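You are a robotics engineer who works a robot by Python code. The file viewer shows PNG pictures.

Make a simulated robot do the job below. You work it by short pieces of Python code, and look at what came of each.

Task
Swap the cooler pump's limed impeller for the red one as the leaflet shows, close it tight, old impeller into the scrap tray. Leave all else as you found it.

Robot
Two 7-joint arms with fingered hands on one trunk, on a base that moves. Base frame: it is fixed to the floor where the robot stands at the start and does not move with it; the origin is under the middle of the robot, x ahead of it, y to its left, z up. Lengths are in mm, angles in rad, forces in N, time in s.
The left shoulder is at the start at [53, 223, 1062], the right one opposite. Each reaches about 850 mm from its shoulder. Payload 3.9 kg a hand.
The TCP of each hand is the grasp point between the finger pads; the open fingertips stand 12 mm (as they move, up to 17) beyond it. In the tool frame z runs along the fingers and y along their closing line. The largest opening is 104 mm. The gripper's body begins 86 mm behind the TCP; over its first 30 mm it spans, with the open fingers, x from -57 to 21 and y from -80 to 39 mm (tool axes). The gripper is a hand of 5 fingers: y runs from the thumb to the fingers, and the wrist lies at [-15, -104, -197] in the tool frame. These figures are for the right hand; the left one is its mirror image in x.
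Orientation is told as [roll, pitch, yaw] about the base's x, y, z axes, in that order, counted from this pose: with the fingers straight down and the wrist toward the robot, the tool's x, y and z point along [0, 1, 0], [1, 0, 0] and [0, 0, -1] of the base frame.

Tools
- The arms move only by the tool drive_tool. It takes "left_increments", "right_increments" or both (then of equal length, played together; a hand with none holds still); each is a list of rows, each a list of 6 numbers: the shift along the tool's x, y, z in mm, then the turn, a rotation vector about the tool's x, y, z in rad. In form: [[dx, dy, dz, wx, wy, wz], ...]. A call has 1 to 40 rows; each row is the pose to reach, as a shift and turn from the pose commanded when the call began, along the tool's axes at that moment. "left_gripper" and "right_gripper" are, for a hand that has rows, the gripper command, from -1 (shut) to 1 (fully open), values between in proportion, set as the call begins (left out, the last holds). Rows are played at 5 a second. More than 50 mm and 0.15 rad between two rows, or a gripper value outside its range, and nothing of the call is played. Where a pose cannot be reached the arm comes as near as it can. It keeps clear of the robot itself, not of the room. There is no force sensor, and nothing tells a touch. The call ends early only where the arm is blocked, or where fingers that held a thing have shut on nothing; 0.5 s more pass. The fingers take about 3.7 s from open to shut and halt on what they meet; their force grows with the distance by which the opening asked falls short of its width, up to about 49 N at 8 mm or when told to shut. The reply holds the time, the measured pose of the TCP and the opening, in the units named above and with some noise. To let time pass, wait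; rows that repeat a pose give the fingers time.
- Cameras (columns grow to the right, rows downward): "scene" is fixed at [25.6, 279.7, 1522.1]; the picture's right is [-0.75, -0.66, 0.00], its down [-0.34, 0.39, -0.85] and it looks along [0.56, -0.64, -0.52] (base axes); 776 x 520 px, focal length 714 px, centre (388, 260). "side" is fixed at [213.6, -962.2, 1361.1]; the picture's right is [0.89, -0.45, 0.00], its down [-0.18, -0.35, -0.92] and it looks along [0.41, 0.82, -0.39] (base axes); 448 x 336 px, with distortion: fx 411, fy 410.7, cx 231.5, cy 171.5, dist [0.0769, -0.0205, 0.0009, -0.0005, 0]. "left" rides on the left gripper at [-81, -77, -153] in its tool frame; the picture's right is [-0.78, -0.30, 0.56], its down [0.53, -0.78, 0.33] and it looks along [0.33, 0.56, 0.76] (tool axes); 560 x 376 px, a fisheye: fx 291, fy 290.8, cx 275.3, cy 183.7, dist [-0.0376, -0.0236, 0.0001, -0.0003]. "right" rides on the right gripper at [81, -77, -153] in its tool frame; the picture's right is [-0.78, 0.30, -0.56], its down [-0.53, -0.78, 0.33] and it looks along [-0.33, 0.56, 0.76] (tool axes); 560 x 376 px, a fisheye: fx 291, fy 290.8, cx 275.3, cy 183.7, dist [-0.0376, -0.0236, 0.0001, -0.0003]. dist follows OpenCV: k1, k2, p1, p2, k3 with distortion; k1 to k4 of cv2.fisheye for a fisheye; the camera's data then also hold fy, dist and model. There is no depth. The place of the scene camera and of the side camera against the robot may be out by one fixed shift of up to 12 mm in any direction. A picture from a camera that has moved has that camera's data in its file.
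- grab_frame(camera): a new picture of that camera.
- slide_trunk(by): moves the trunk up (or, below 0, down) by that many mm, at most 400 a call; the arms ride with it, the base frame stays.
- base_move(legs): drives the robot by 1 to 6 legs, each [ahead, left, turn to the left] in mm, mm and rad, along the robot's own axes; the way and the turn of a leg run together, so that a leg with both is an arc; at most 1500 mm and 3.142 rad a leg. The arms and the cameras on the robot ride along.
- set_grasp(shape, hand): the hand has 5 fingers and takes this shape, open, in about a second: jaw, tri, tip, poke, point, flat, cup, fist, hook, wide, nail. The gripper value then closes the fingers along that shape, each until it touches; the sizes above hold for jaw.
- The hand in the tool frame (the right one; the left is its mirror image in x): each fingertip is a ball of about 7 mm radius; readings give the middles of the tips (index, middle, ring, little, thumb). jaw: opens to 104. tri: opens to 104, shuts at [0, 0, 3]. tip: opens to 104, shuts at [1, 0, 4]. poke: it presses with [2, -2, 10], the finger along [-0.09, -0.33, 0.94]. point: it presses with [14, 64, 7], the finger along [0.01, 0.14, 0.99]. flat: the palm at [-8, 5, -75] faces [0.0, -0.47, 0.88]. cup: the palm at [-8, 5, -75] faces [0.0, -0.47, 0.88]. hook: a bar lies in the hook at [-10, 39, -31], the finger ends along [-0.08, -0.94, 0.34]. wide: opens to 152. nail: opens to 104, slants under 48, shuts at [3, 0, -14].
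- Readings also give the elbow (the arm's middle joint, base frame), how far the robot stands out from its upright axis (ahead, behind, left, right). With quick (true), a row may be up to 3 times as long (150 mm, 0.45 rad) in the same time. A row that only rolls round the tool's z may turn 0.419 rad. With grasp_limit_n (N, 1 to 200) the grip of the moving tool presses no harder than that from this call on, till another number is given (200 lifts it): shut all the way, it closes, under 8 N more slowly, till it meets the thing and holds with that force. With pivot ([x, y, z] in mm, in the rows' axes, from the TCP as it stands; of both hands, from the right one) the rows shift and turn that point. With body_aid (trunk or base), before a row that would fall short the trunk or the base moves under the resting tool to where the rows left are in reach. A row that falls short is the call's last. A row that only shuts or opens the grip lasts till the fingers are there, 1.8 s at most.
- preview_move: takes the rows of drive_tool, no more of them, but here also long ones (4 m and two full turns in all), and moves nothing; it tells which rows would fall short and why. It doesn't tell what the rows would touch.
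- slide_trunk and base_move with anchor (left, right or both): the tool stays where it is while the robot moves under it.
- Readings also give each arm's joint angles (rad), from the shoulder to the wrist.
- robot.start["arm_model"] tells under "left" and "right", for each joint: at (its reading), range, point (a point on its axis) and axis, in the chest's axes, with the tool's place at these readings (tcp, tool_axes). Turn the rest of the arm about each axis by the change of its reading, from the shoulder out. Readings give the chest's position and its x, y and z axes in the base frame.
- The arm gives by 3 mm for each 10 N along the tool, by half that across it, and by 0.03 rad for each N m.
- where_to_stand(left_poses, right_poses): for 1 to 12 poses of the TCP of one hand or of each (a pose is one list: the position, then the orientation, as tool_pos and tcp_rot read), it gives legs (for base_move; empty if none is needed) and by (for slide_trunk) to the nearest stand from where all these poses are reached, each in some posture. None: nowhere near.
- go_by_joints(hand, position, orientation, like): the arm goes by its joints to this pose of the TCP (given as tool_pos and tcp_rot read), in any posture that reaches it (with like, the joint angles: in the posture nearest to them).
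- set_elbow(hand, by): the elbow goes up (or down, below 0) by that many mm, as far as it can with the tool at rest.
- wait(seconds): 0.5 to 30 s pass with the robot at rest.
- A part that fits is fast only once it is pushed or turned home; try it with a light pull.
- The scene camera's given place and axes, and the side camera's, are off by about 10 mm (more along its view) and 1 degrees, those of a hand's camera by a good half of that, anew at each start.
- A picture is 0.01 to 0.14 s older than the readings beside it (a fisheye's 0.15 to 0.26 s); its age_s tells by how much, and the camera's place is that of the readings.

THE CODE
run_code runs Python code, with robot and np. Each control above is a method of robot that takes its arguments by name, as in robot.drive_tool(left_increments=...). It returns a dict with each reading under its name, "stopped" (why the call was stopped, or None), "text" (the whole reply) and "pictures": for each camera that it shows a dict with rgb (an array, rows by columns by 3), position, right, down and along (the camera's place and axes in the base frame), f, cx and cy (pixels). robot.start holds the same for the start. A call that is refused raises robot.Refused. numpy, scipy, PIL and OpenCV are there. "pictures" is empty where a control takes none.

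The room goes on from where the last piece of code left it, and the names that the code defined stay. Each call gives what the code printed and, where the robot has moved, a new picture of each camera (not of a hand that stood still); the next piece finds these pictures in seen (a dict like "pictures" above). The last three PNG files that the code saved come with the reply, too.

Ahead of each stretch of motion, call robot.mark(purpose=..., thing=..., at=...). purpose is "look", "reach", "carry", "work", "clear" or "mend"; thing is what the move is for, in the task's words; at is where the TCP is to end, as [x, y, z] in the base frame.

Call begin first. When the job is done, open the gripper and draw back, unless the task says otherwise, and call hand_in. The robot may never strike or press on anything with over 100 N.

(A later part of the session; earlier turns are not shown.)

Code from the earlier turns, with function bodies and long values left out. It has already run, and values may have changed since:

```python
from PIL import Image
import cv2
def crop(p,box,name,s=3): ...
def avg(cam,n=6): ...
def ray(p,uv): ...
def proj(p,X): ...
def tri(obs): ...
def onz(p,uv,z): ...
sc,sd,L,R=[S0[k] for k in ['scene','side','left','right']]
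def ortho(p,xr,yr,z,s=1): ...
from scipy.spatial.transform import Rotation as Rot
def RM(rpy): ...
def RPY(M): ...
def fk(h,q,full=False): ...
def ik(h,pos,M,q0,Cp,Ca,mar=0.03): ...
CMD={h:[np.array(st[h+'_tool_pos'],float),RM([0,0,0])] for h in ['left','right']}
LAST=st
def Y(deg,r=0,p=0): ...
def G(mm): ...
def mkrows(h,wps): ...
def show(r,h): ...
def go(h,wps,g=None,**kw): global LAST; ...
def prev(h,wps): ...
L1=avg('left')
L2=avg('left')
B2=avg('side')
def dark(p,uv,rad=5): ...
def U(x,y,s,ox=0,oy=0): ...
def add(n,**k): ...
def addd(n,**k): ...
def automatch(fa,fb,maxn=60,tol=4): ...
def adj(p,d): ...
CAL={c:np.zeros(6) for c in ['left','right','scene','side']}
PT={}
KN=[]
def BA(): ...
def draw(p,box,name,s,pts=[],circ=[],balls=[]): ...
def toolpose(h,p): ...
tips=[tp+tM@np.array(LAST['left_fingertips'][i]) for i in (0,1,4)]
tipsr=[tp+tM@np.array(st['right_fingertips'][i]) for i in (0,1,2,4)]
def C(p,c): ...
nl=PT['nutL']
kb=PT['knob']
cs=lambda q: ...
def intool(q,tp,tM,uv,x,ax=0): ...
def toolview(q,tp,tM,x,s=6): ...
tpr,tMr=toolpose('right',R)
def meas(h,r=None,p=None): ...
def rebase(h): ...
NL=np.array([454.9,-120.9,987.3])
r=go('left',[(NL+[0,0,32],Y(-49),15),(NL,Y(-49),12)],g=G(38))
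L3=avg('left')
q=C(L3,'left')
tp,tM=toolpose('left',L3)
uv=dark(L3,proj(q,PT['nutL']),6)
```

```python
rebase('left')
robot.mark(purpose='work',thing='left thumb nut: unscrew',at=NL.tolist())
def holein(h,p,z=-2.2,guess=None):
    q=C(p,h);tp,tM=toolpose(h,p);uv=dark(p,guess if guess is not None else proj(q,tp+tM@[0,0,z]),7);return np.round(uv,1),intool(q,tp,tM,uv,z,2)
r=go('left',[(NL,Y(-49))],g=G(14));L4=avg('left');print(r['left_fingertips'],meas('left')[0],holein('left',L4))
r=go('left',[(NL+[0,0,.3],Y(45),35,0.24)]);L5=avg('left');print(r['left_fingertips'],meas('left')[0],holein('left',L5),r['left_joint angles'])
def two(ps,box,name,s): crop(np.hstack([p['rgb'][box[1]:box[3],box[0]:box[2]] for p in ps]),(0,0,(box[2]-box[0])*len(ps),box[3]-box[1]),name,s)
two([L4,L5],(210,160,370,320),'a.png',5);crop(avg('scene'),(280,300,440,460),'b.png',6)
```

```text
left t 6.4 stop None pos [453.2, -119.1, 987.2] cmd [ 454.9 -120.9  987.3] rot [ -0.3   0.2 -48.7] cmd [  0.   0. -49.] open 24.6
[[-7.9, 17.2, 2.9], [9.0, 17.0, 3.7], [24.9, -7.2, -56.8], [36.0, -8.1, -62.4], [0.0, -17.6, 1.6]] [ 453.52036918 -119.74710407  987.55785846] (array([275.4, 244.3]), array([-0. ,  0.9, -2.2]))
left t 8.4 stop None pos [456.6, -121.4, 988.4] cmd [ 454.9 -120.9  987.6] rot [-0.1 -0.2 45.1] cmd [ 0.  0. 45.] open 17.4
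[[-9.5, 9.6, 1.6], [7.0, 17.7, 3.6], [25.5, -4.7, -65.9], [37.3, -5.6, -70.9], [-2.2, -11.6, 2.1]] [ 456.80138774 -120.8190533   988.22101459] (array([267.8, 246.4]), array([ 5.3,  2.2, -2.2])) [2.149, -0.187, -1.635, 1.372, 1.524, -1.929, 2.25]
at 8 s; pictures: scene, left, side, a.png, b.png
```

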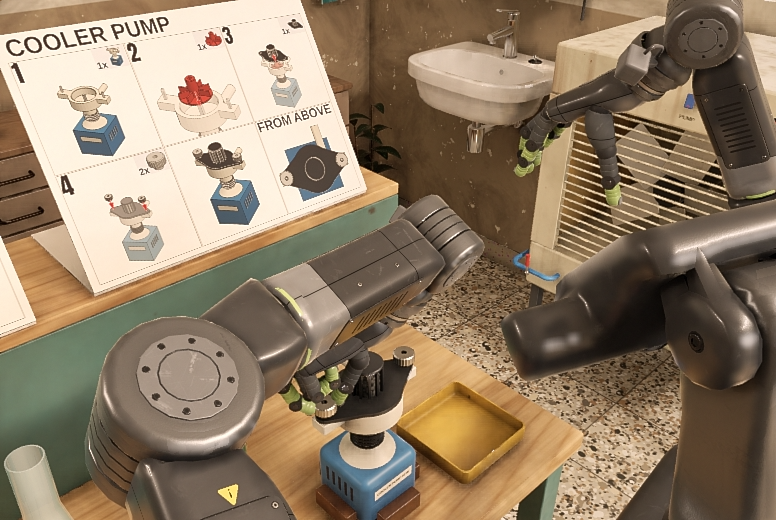

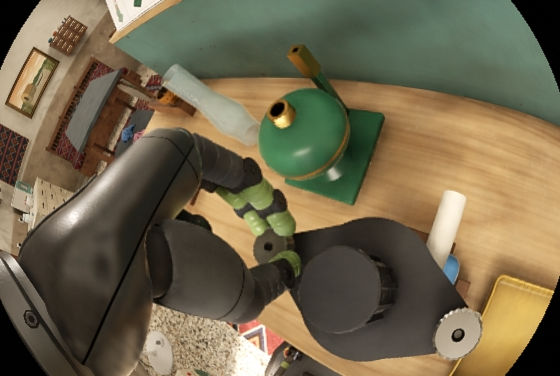

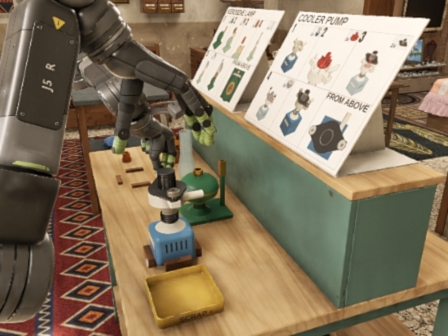

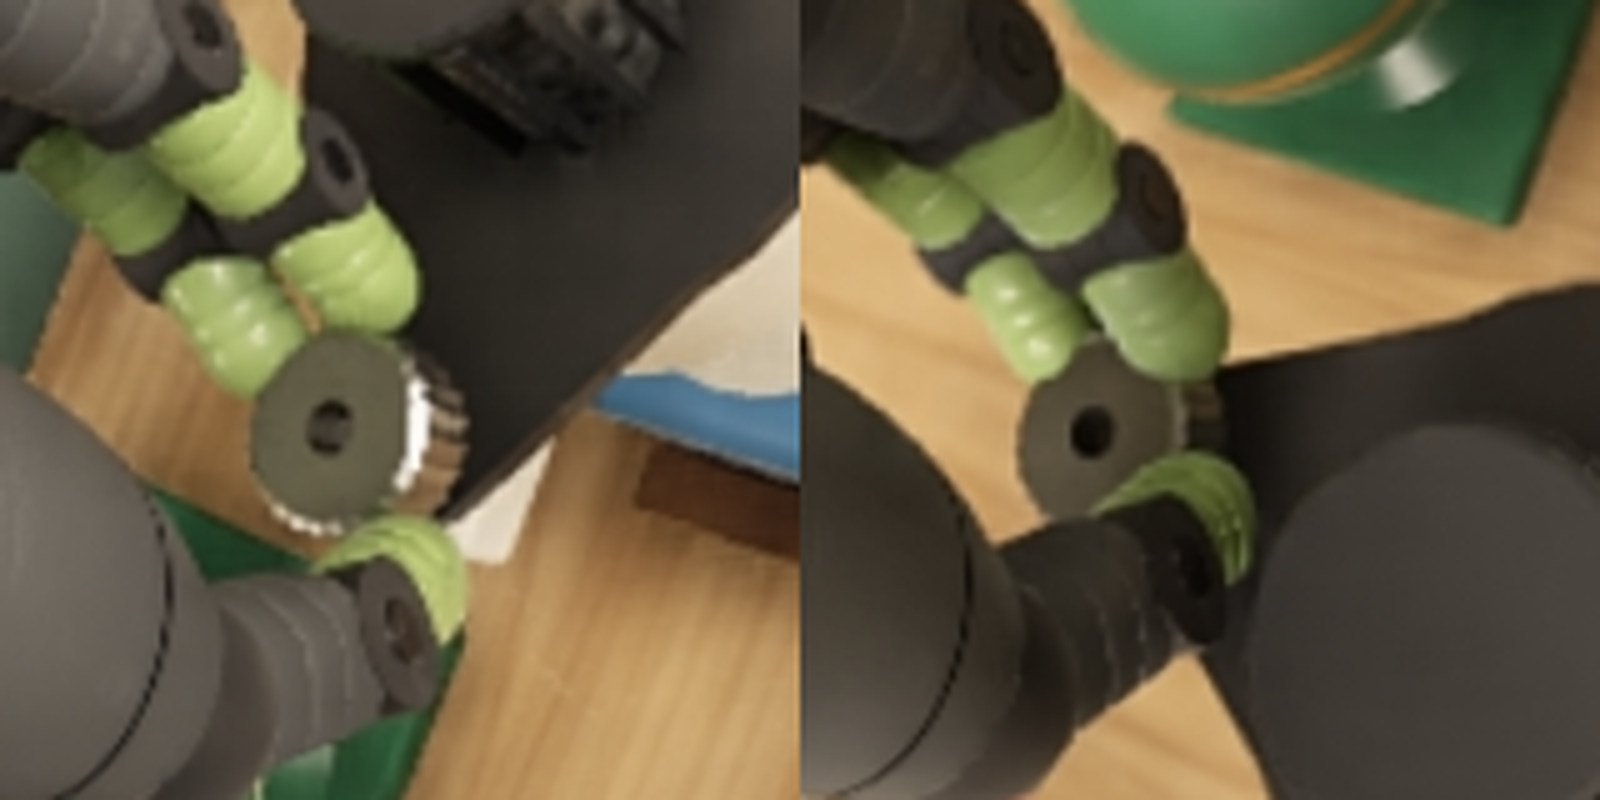

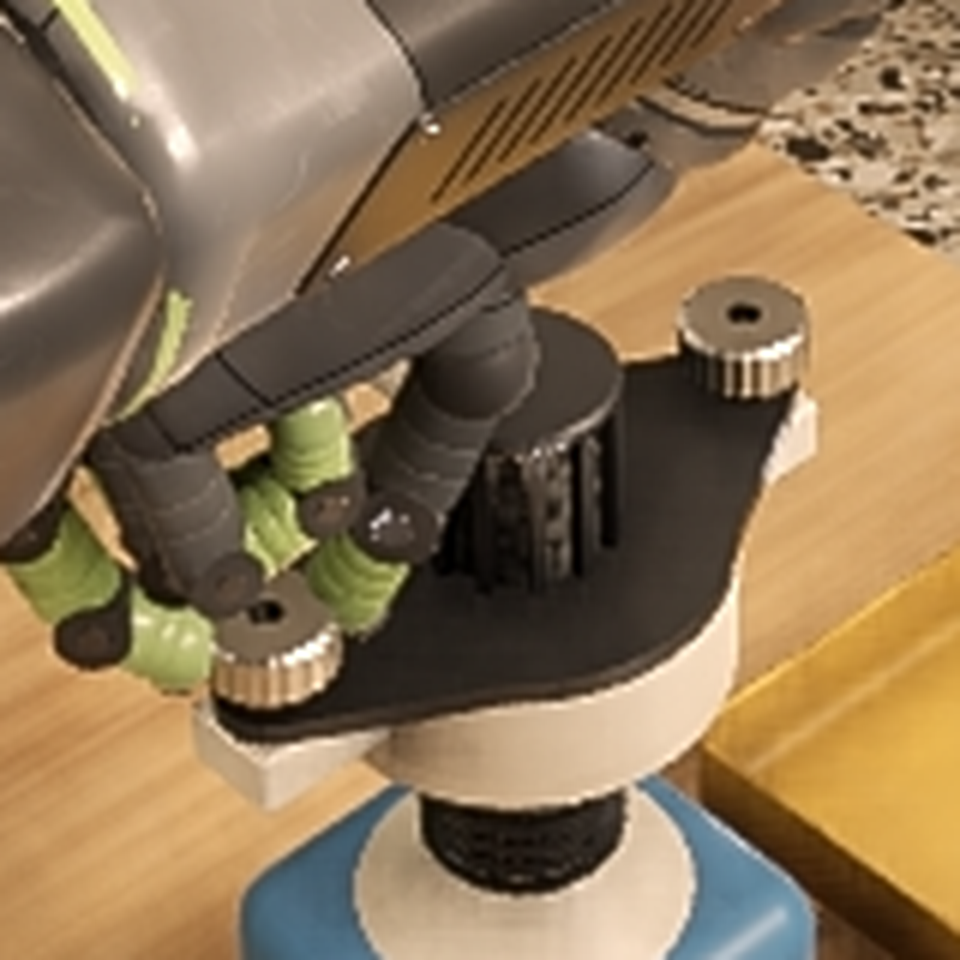

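```python
A5=avg('scene');B5=avg('side')
q=C(L5,'left');qs=C(A5,'scene');qd=C(B5,'side')
nl5=tri([(q,(267.8,246.4)),(qs,dark(A5,U(265,611,6,280,300),4))]);print(nl5)
nr5=tri([(q,dark(L5,(458,334),8)),(qs,dark(A5,U(744,313,6,280,300),4))]);print(nr5)
tp,tM=toolpose('left',L5);tips=[tp+tM@np.array(LAST['left_fingertips'][i]) for i in (0,1,4)];print(np.round(tips,1))
print([np.hypot(*(t-nl5[0])[:2]) for t in tips])
draw(A5,(280,360,380,450),'a.png',10,balls=[(qs,t,7,(255,0,0)) for t in tips],circ=[(qs,nl5[0],12.7,(0,0,255)),(qs,nl5[0]-[0,0,12],12.7,(0,0,255))])
draw(L5,(220,40,400,300),'b.png',4.5,balls=[(q,t,7,(255,0,0)) for t in tips],circ=[(q,nl5[0],12.7,(0,0,255)),(q,nl5[0]-[0,0,12],12.7,(0,0,255))],pts=[(q,PT[k],(255,0,0)) for k in ['lamp','post','lampb1','lampb2']])
two([sc,A5],(300,335,440,520),'c.png',5.5)
```

```text
(array([ 454.6, -114.5,  989.4]), [0.1, 0.1])
(array([ 445. , -235.1,  991.4]), [0.3, 0.3])
[[ 470.5 -120.1  986.4]
 [ 464.5 -102.8  984.3]
 [ 450.4 -130.   985.9]]
[np.float64(16.895804482902047), np.float64(15.373965338536994), np.float64(16.092798574083908)]
at 8 s; pictures: a.png, b.png, c.png
```

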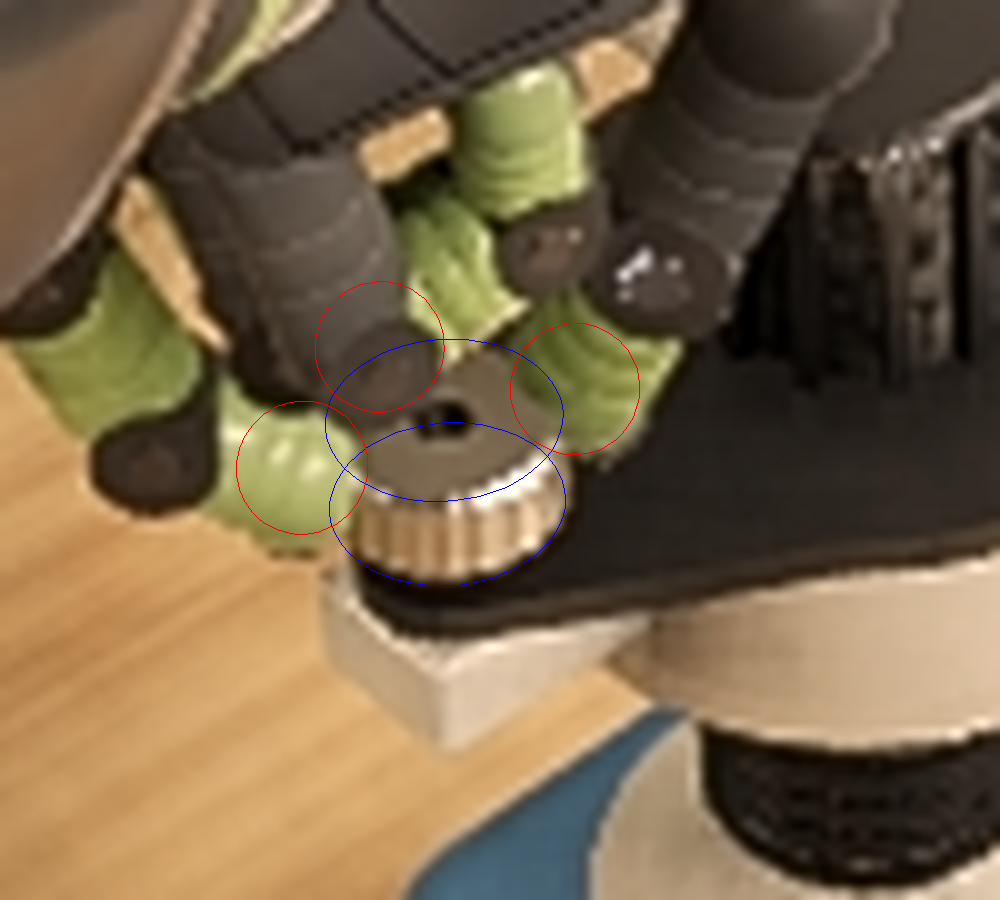

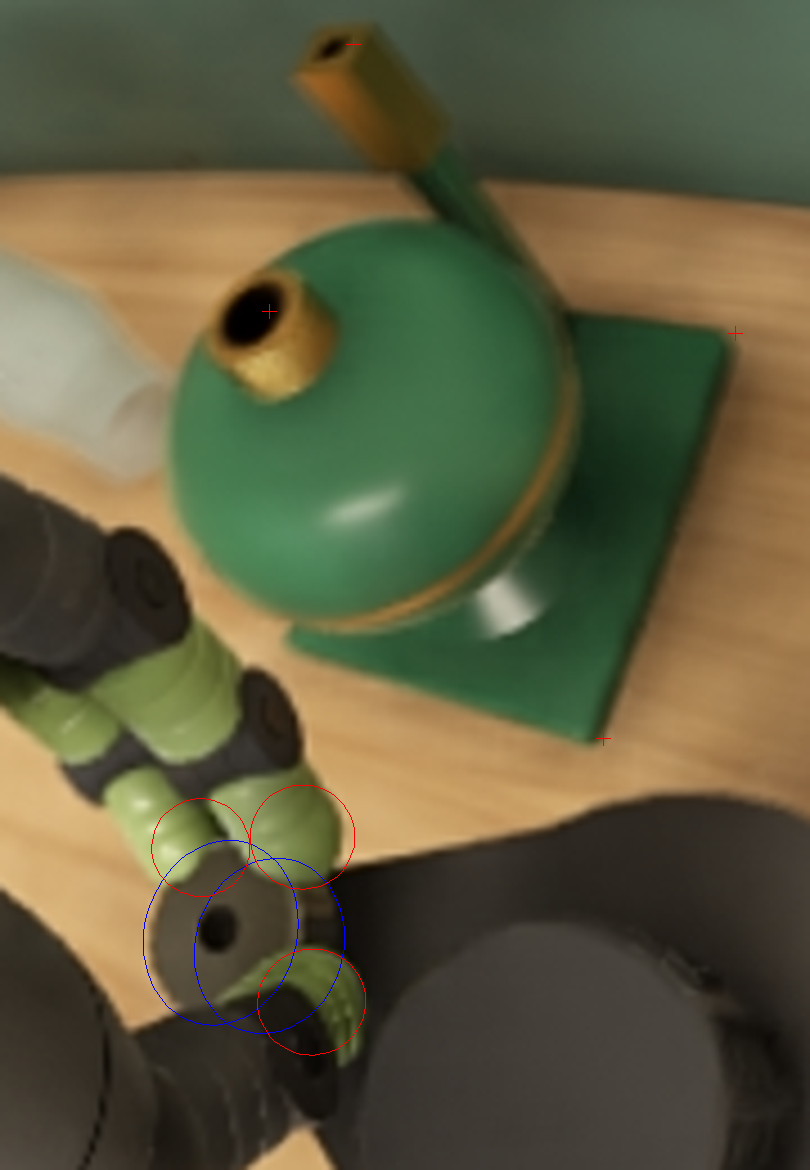

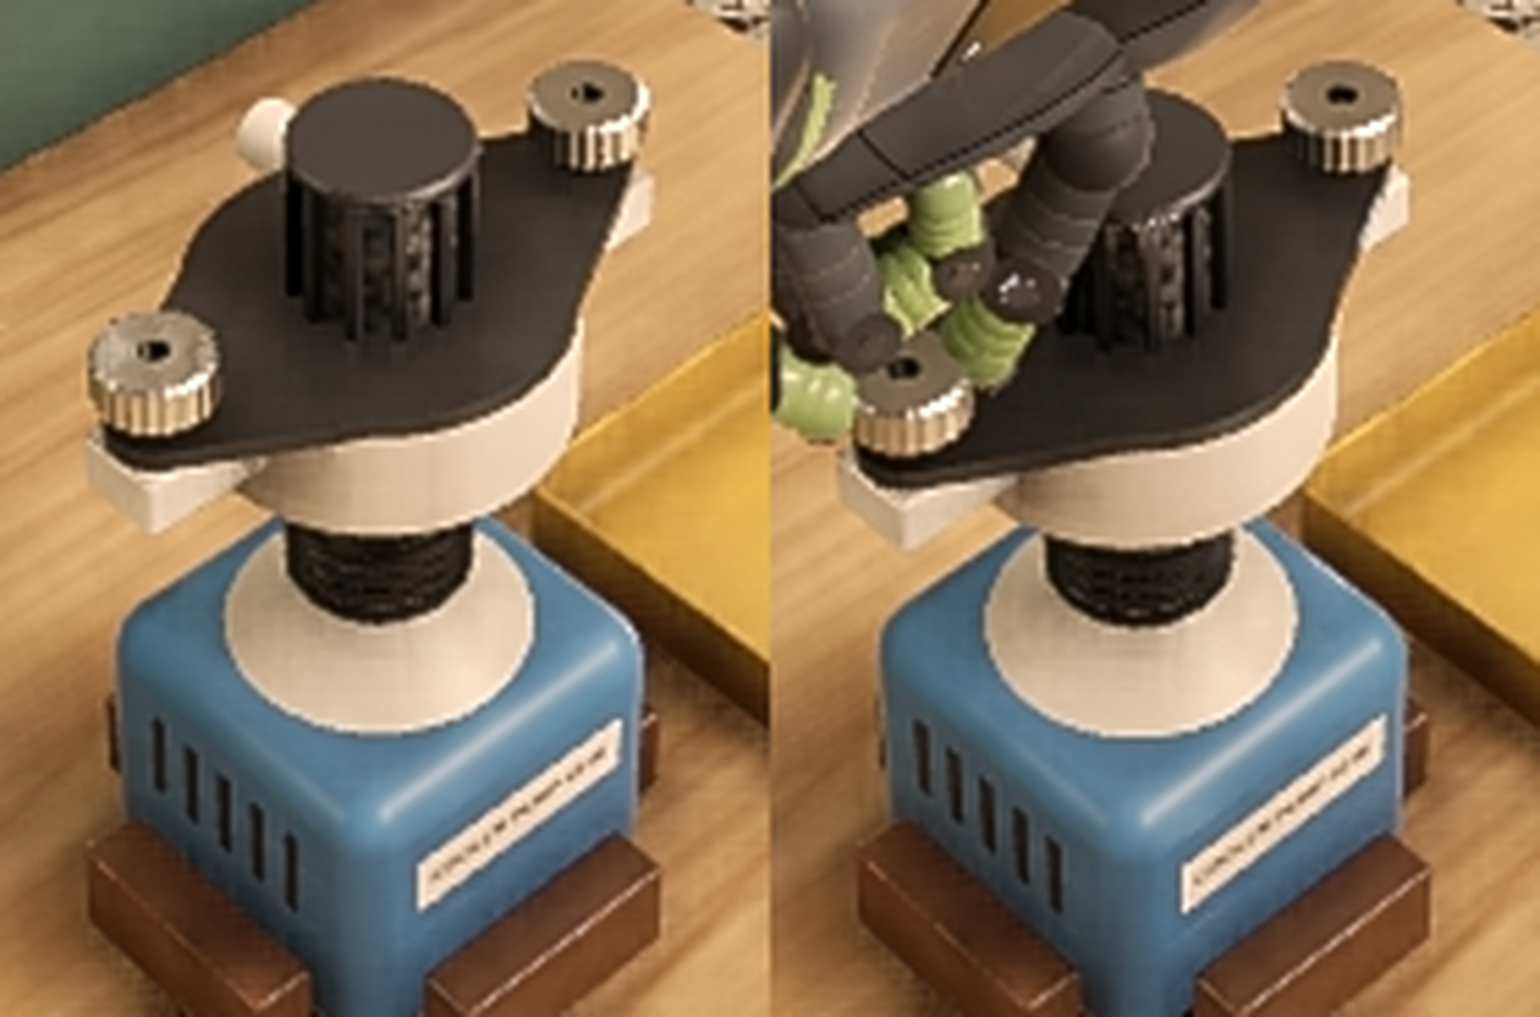

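```python
r=go('left',[(CMD['left'][0],None)],g=G(38));L6=avg('left');A6=avg('scene');print(meas('left')[0],holein('left',L6))
r=go('left',[(NL-[0,0,1],Y(-49),35,0.33)]);L7=avg('left');A7=avg('scene');print(meas('left')[0],holein('left',L7))
for a in (sc,A5,A6,A7): print(dark(a,(405.5,351.5),4))
two([L3,L6,L7],(240,205,320,285),'a.png',7);two([sc,A6],(300,335,440,450),'b.png',6)
crop(L6,(100,20,300,170),'c.png',7)
```

```text
left t 10.0 stop None pos [454.5, -120.8, 988.0] cmd [ 454.9 -120.9  987.6] rot [ 0.2  0.2 44.9] cmd [ 0.  0. 45.] open 40.4
[ 454.46883021 -120.62020562  987.09028125] (array([276.5, 245.2]), array([-0.6,  0. , -2.2]))
left t 11.6 stop None pos [452.9, -120.5, 986.9] cmd [ 454.9 -120.9  986.3] rot [ -0.1  -0.2 -49.3] cmd [  0.   0. -49.] open 40.2
[ 453.38640066 -121.08677027  985.97539365] (array([273.3, 243.9]), array([ 1.2,  1.8, -2.2]))
(np.float64(406.6607371847565), np.float64(351.48257324170584))
(np.float64(403.5439919557566), np.float64(351.8308195072901))
(np.float64(404.4861820366476), np.float64(351.15725443076))
(np.float64(404.4805716837874), np.float64(351.1465311895191))
at 12 s; pictures: scene, left, side, a.png, b.png, c.png
```

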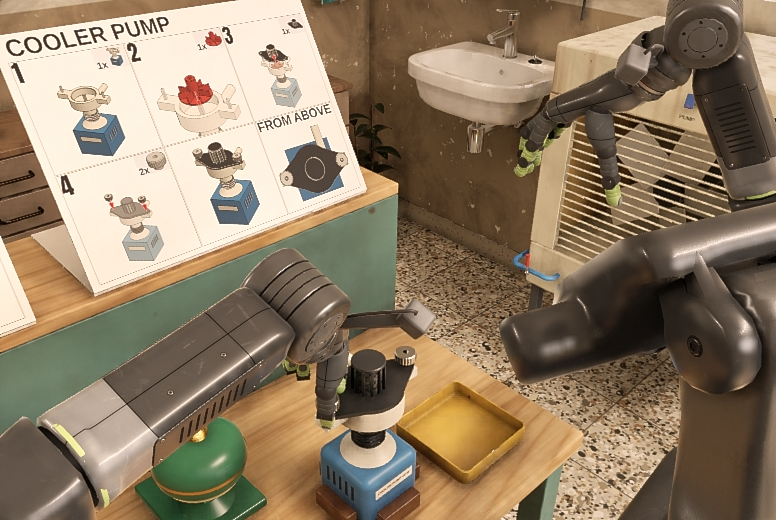

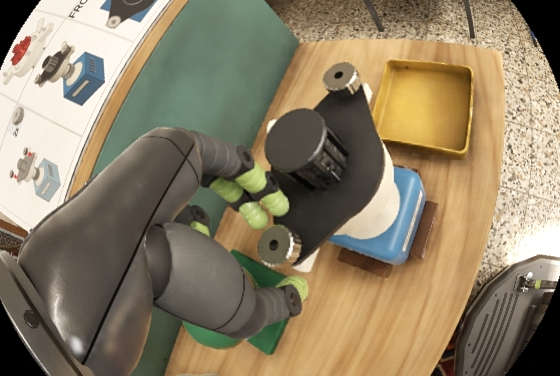

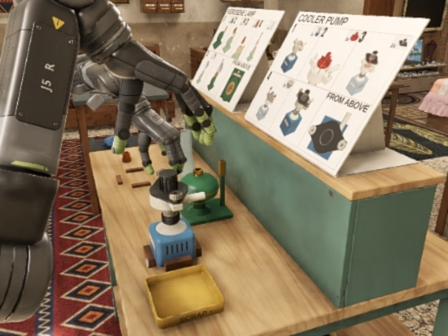

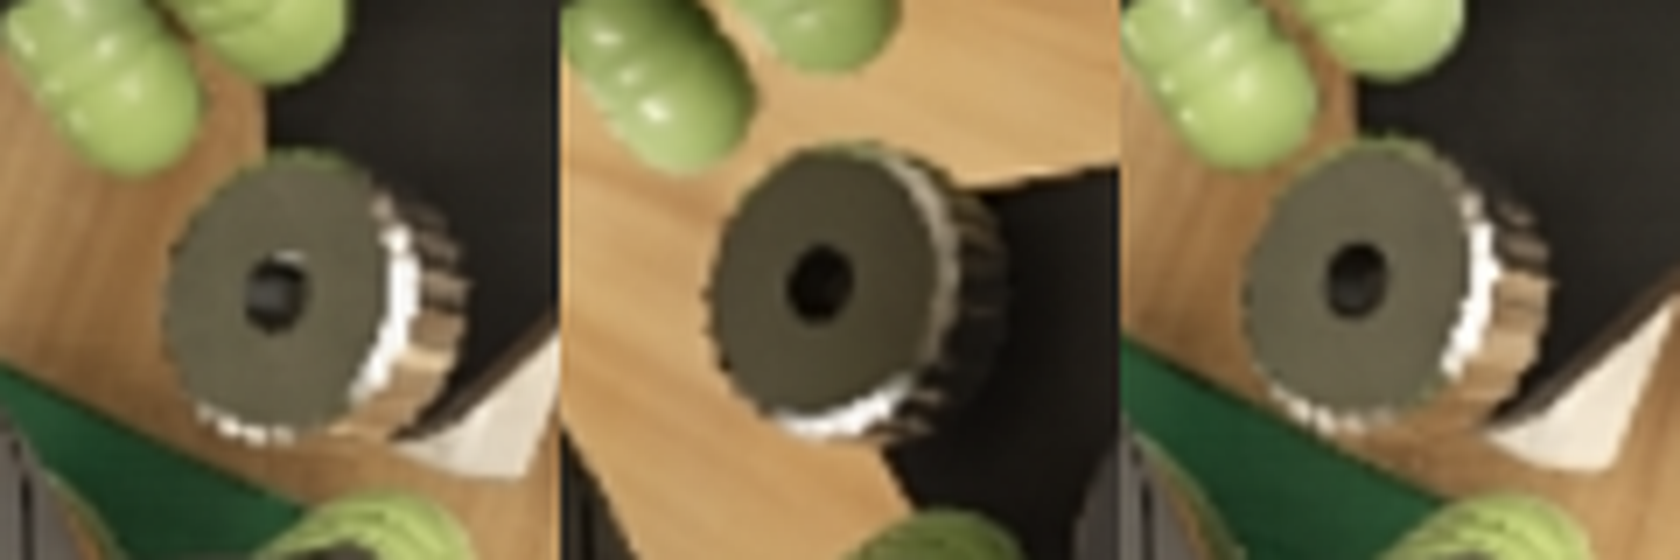

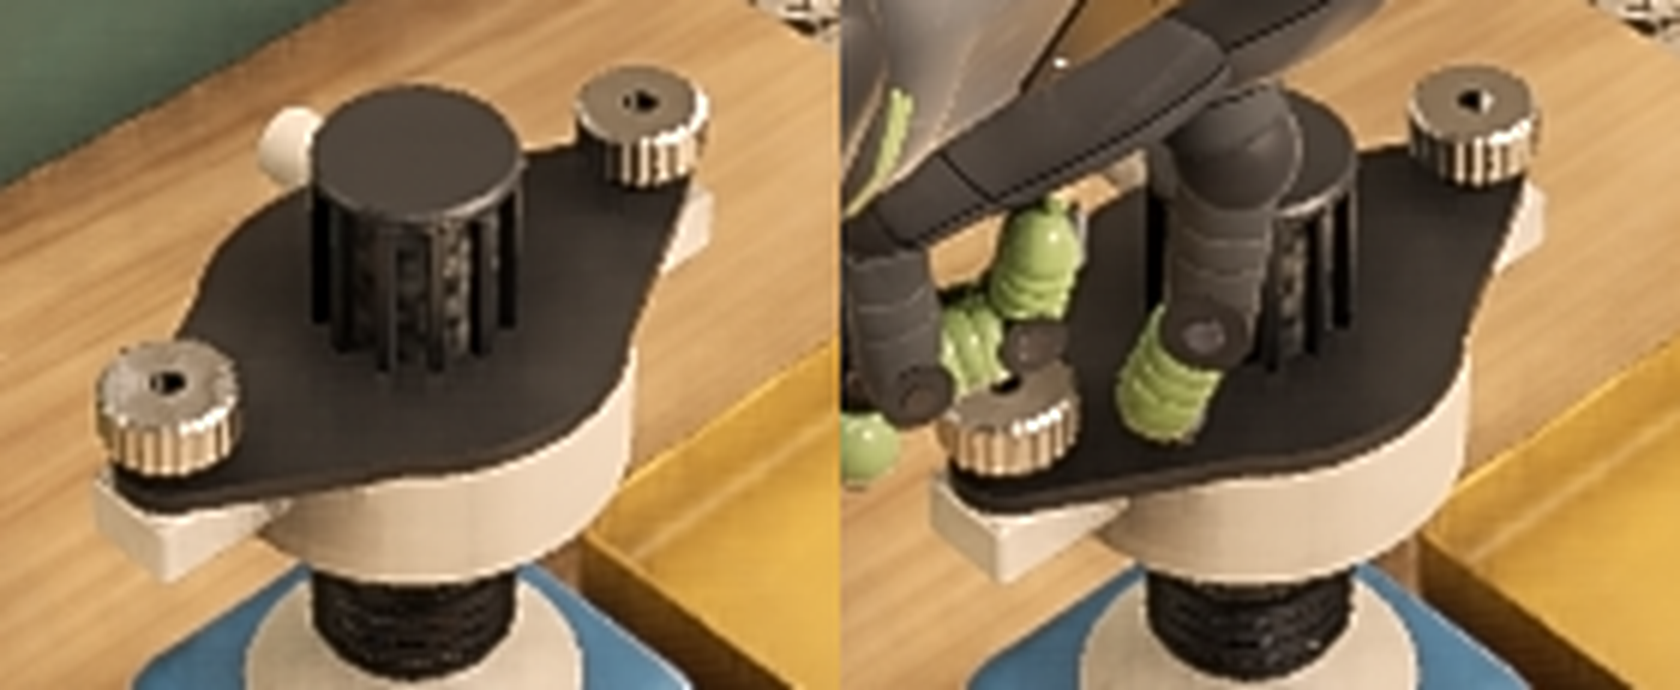

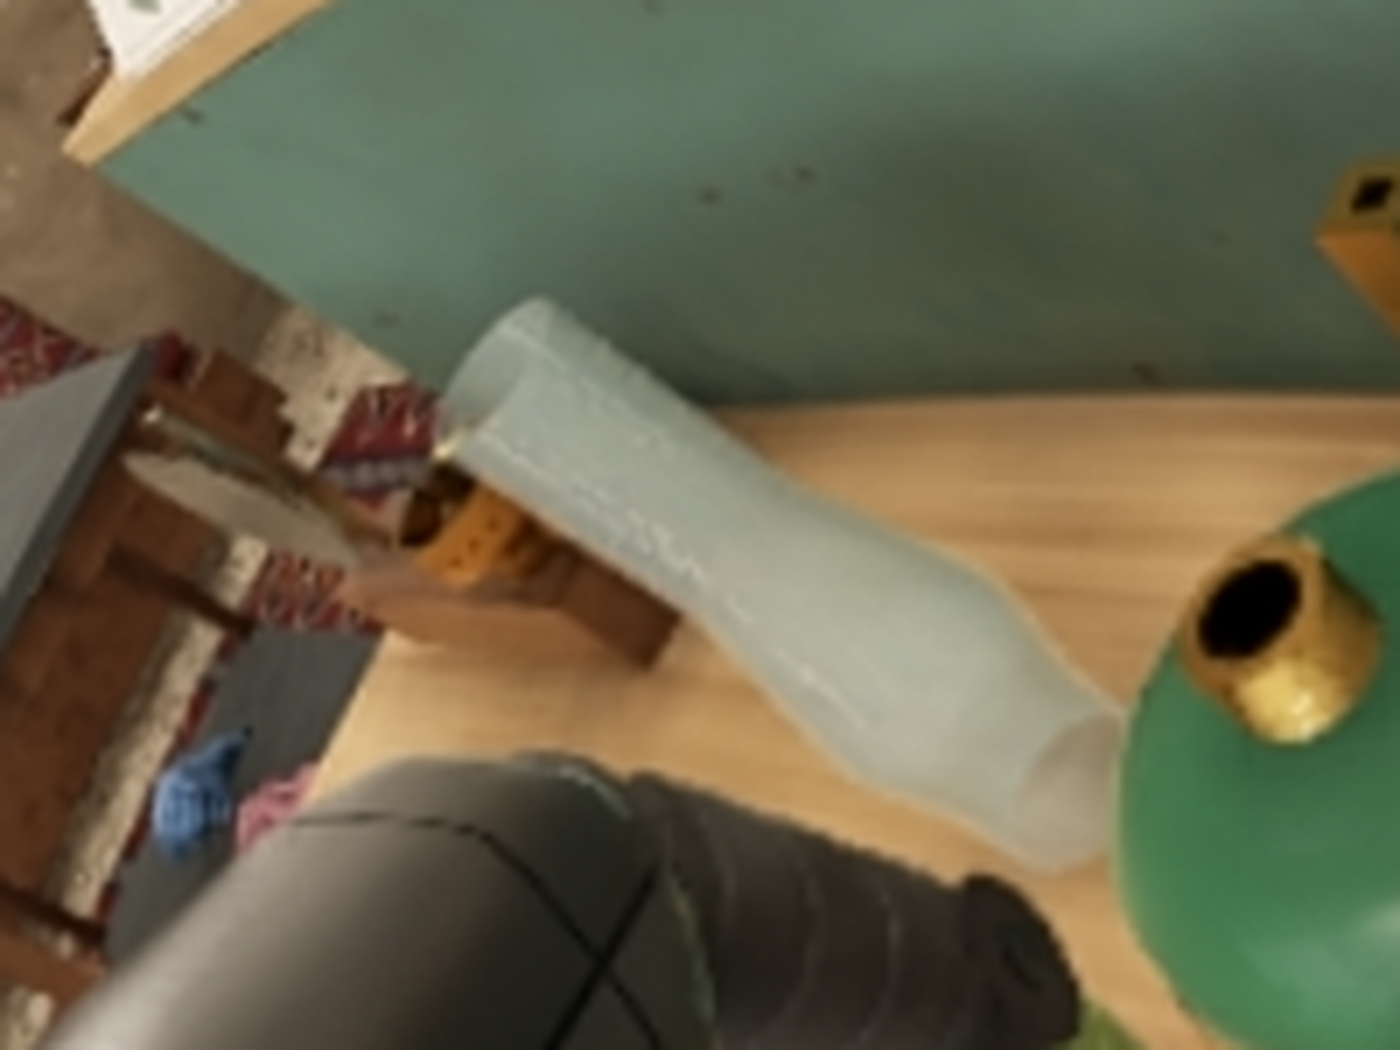

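```python
Image.fromarray(np.vstack([ortho(C(p,'left'),(280,760),(-520,750),799) for p in [L1,L6,L7]])).save('a.png')
crop(L6,(0,0,560,376),'b.png',2.8)
crop(avg('side',12),(80,130,200,230),'c.png',12)
```

```text
at 12 s; pictures: a.png, b.png, c.png
```

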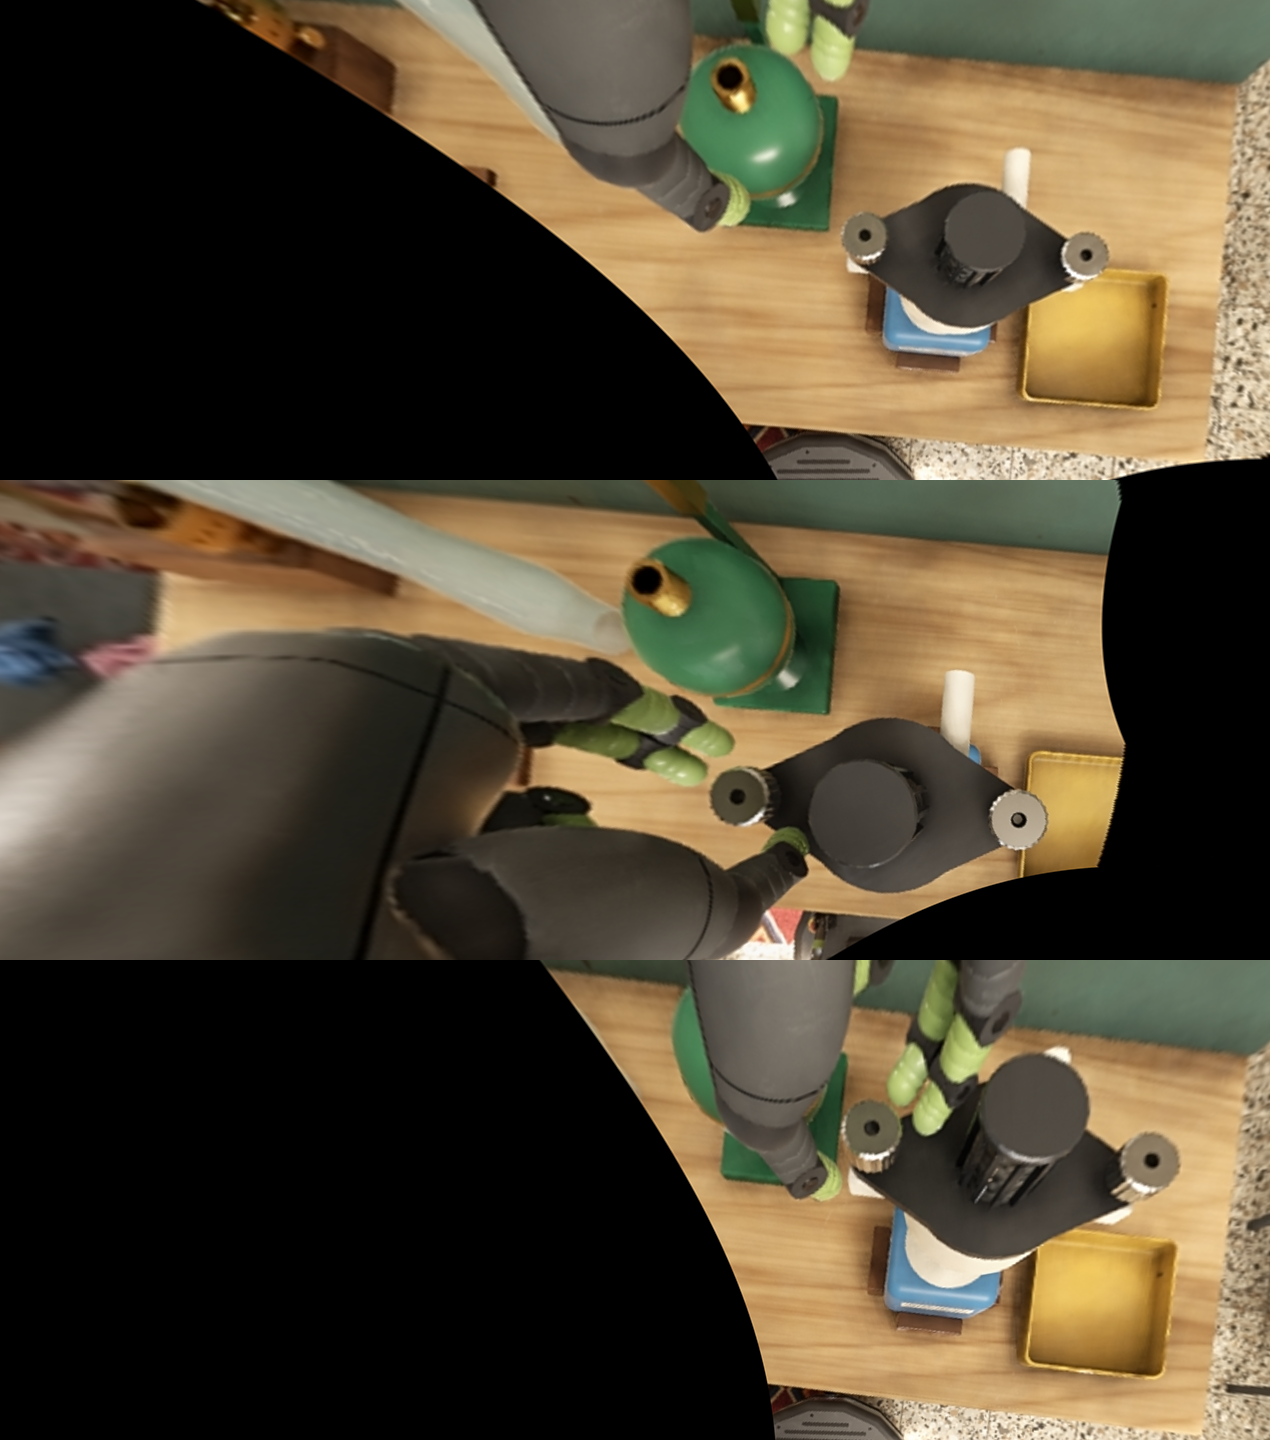

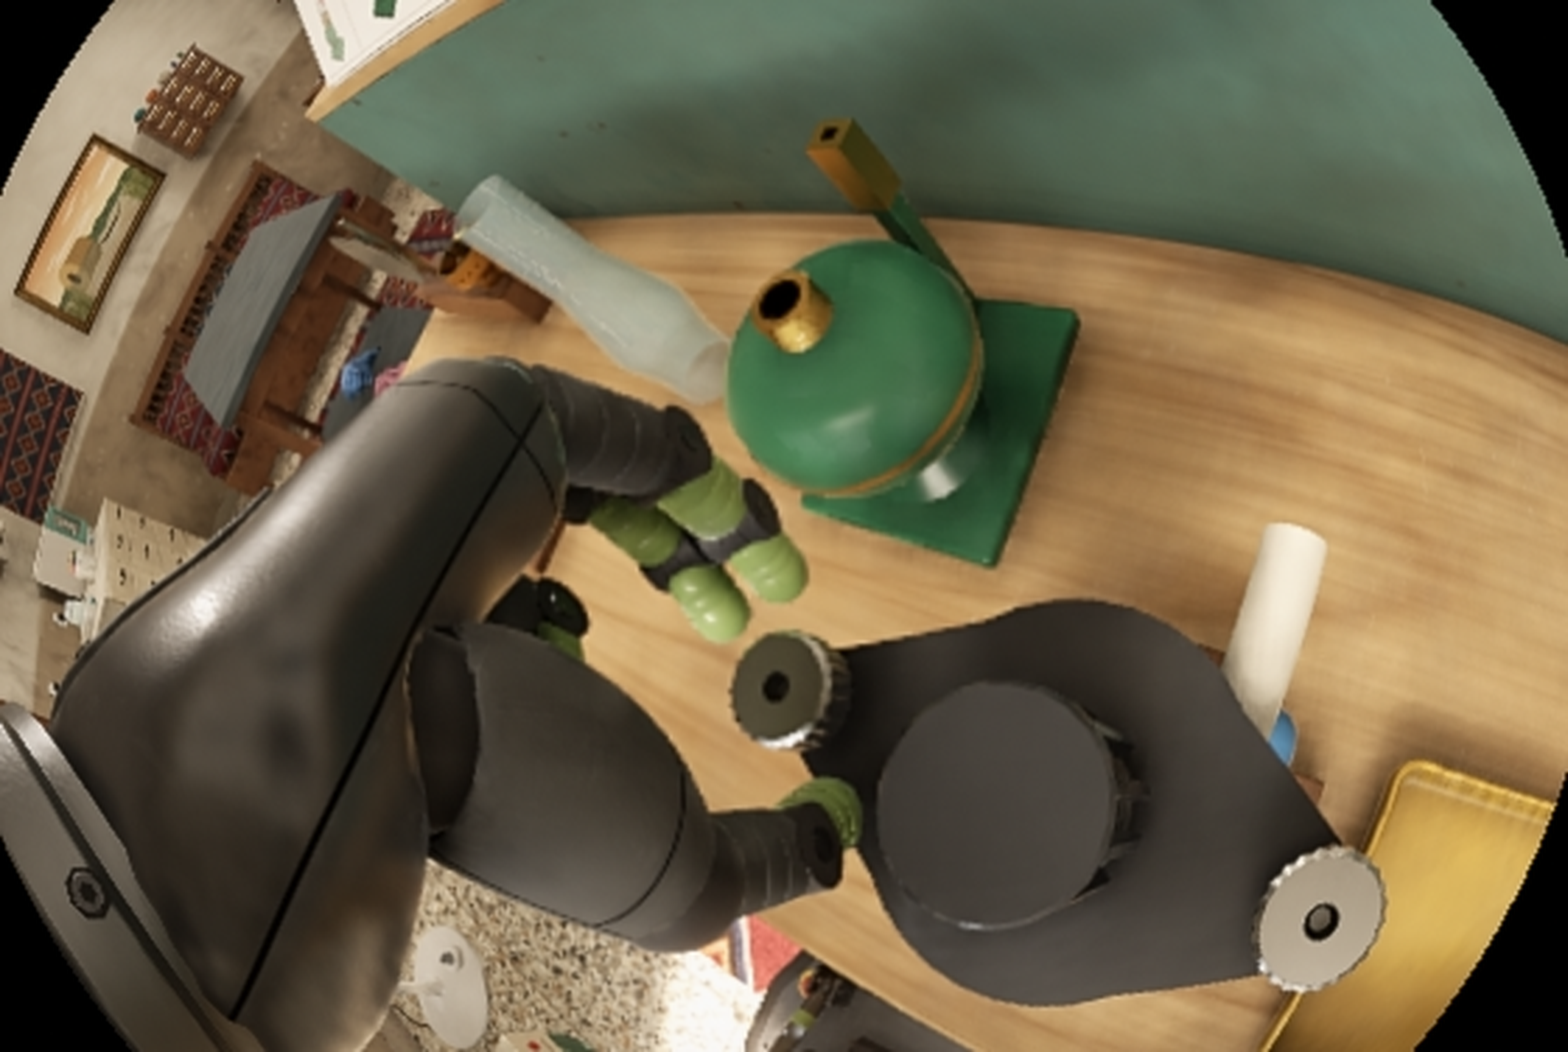

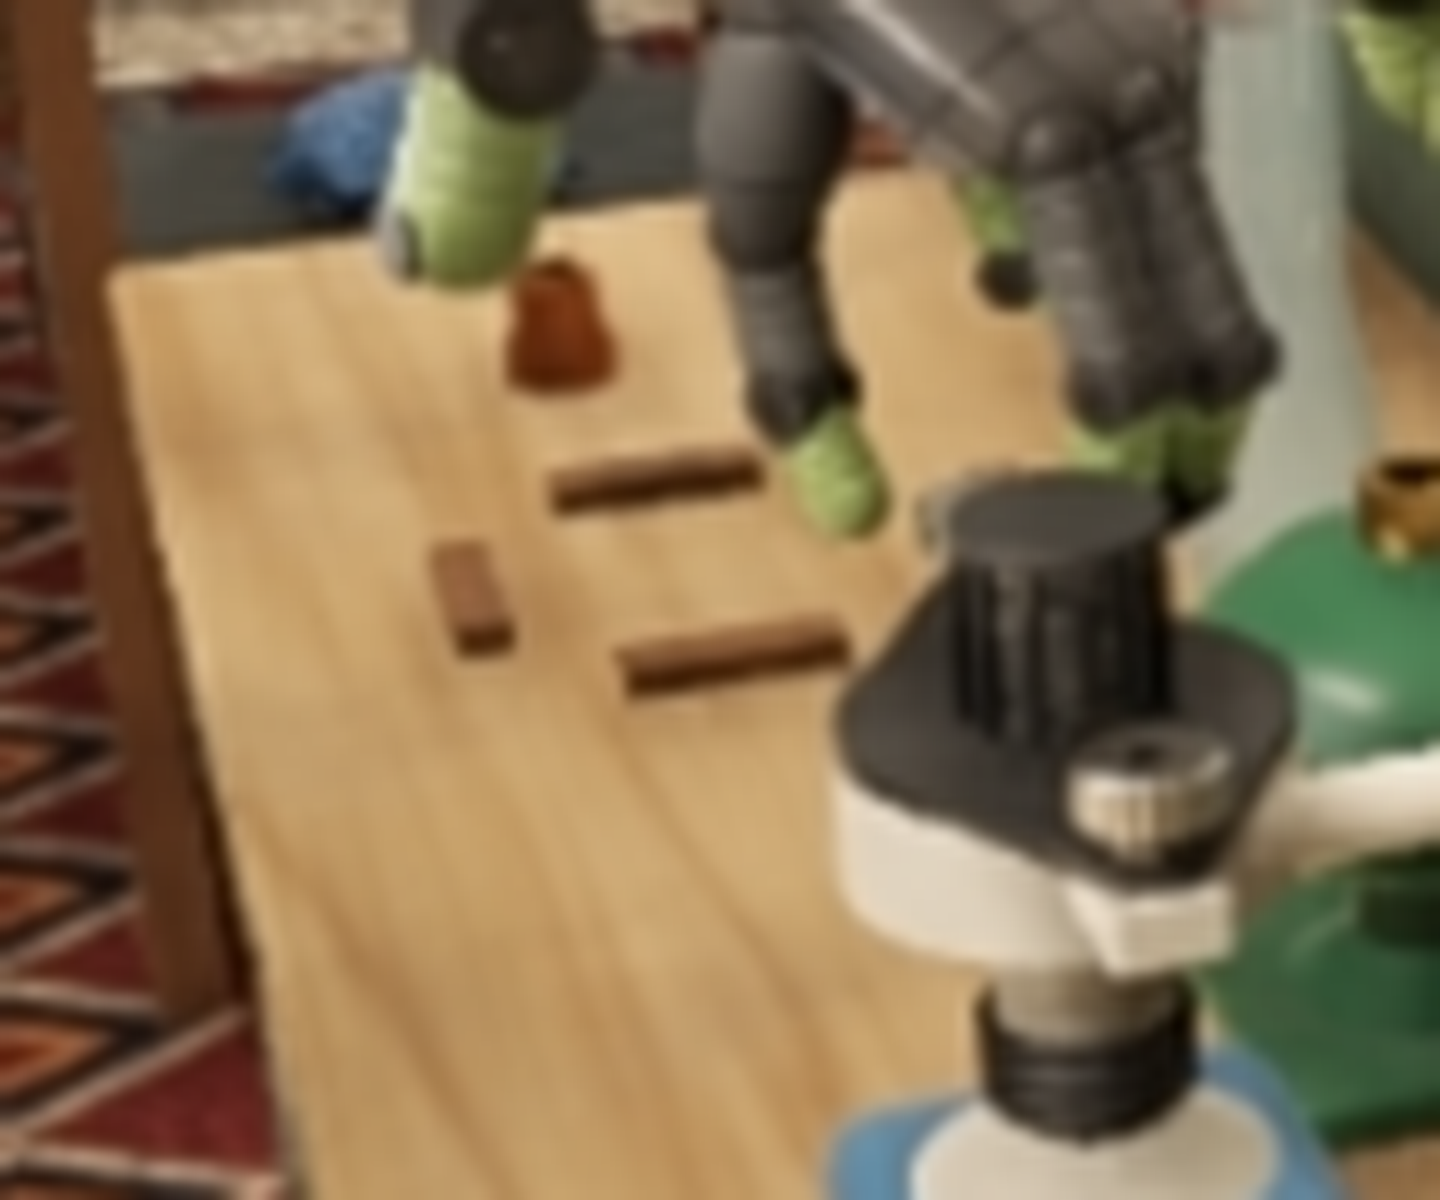

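```python
def rep(h):
    p=avg(h,3);m=meas(h,p=p)[0];print('   tips',[LAST[h+'_fingertips'][i] for i in (0,1,4)],m.round(1),holein(h,p));return p
r=go('left',[(CMD['left'][0],None)],g=G(14),grasp_limit_n=20);L8=rep('left')
r=go('left',[(NL+[0,0,0.5],Y(45),35,0.24)]);L9=rep('left');A9=avg('scene')
print(dark(A9,(405.5,351.5),4))
two([L8,L9],(210,160,370,320),'a.png',5);two([A6,A9],(300,335,440,450),'b.png',6)
```

```text
left t 12.9 stop None pos [453.0, -120.3, 986.5] cmd [ 454.9 -120.9  986.3] rot [ -0.2   0.  -49. ] cmd [  0.   0. -49.] open 20.4
   tips [[-9.8, 15.7, 3.4], [9.2, 16.5, 4.4], [-0.3, -16.9, 2.5]] [ 453.7 -121.1  985.7] (array([271.9, 245.9]), array([ 2.5,  1.1, -2.2]))
left t 14.9 stop None pos [453.2, -121.2, 987.3] cmd [ 454.9 -120.9  987.8] rot [-0.1  0.2 45.1] cmd [ 0.  0. 45.] open 19.5
   tips [[-9.3, 14.8, 3.2], [10.7, 14.9, 3.7], [-2.0, -15.6, 2.0]] [ 453.8 -120.9  986.8] (array([273. , 245.3]), array([ 1.7,  1.1, -2.2]))
(np.float64(405.6281813975012), np.float64(351.7508988004129))
at 15 s; pictures: scene, left, side, a.png, b.png
```

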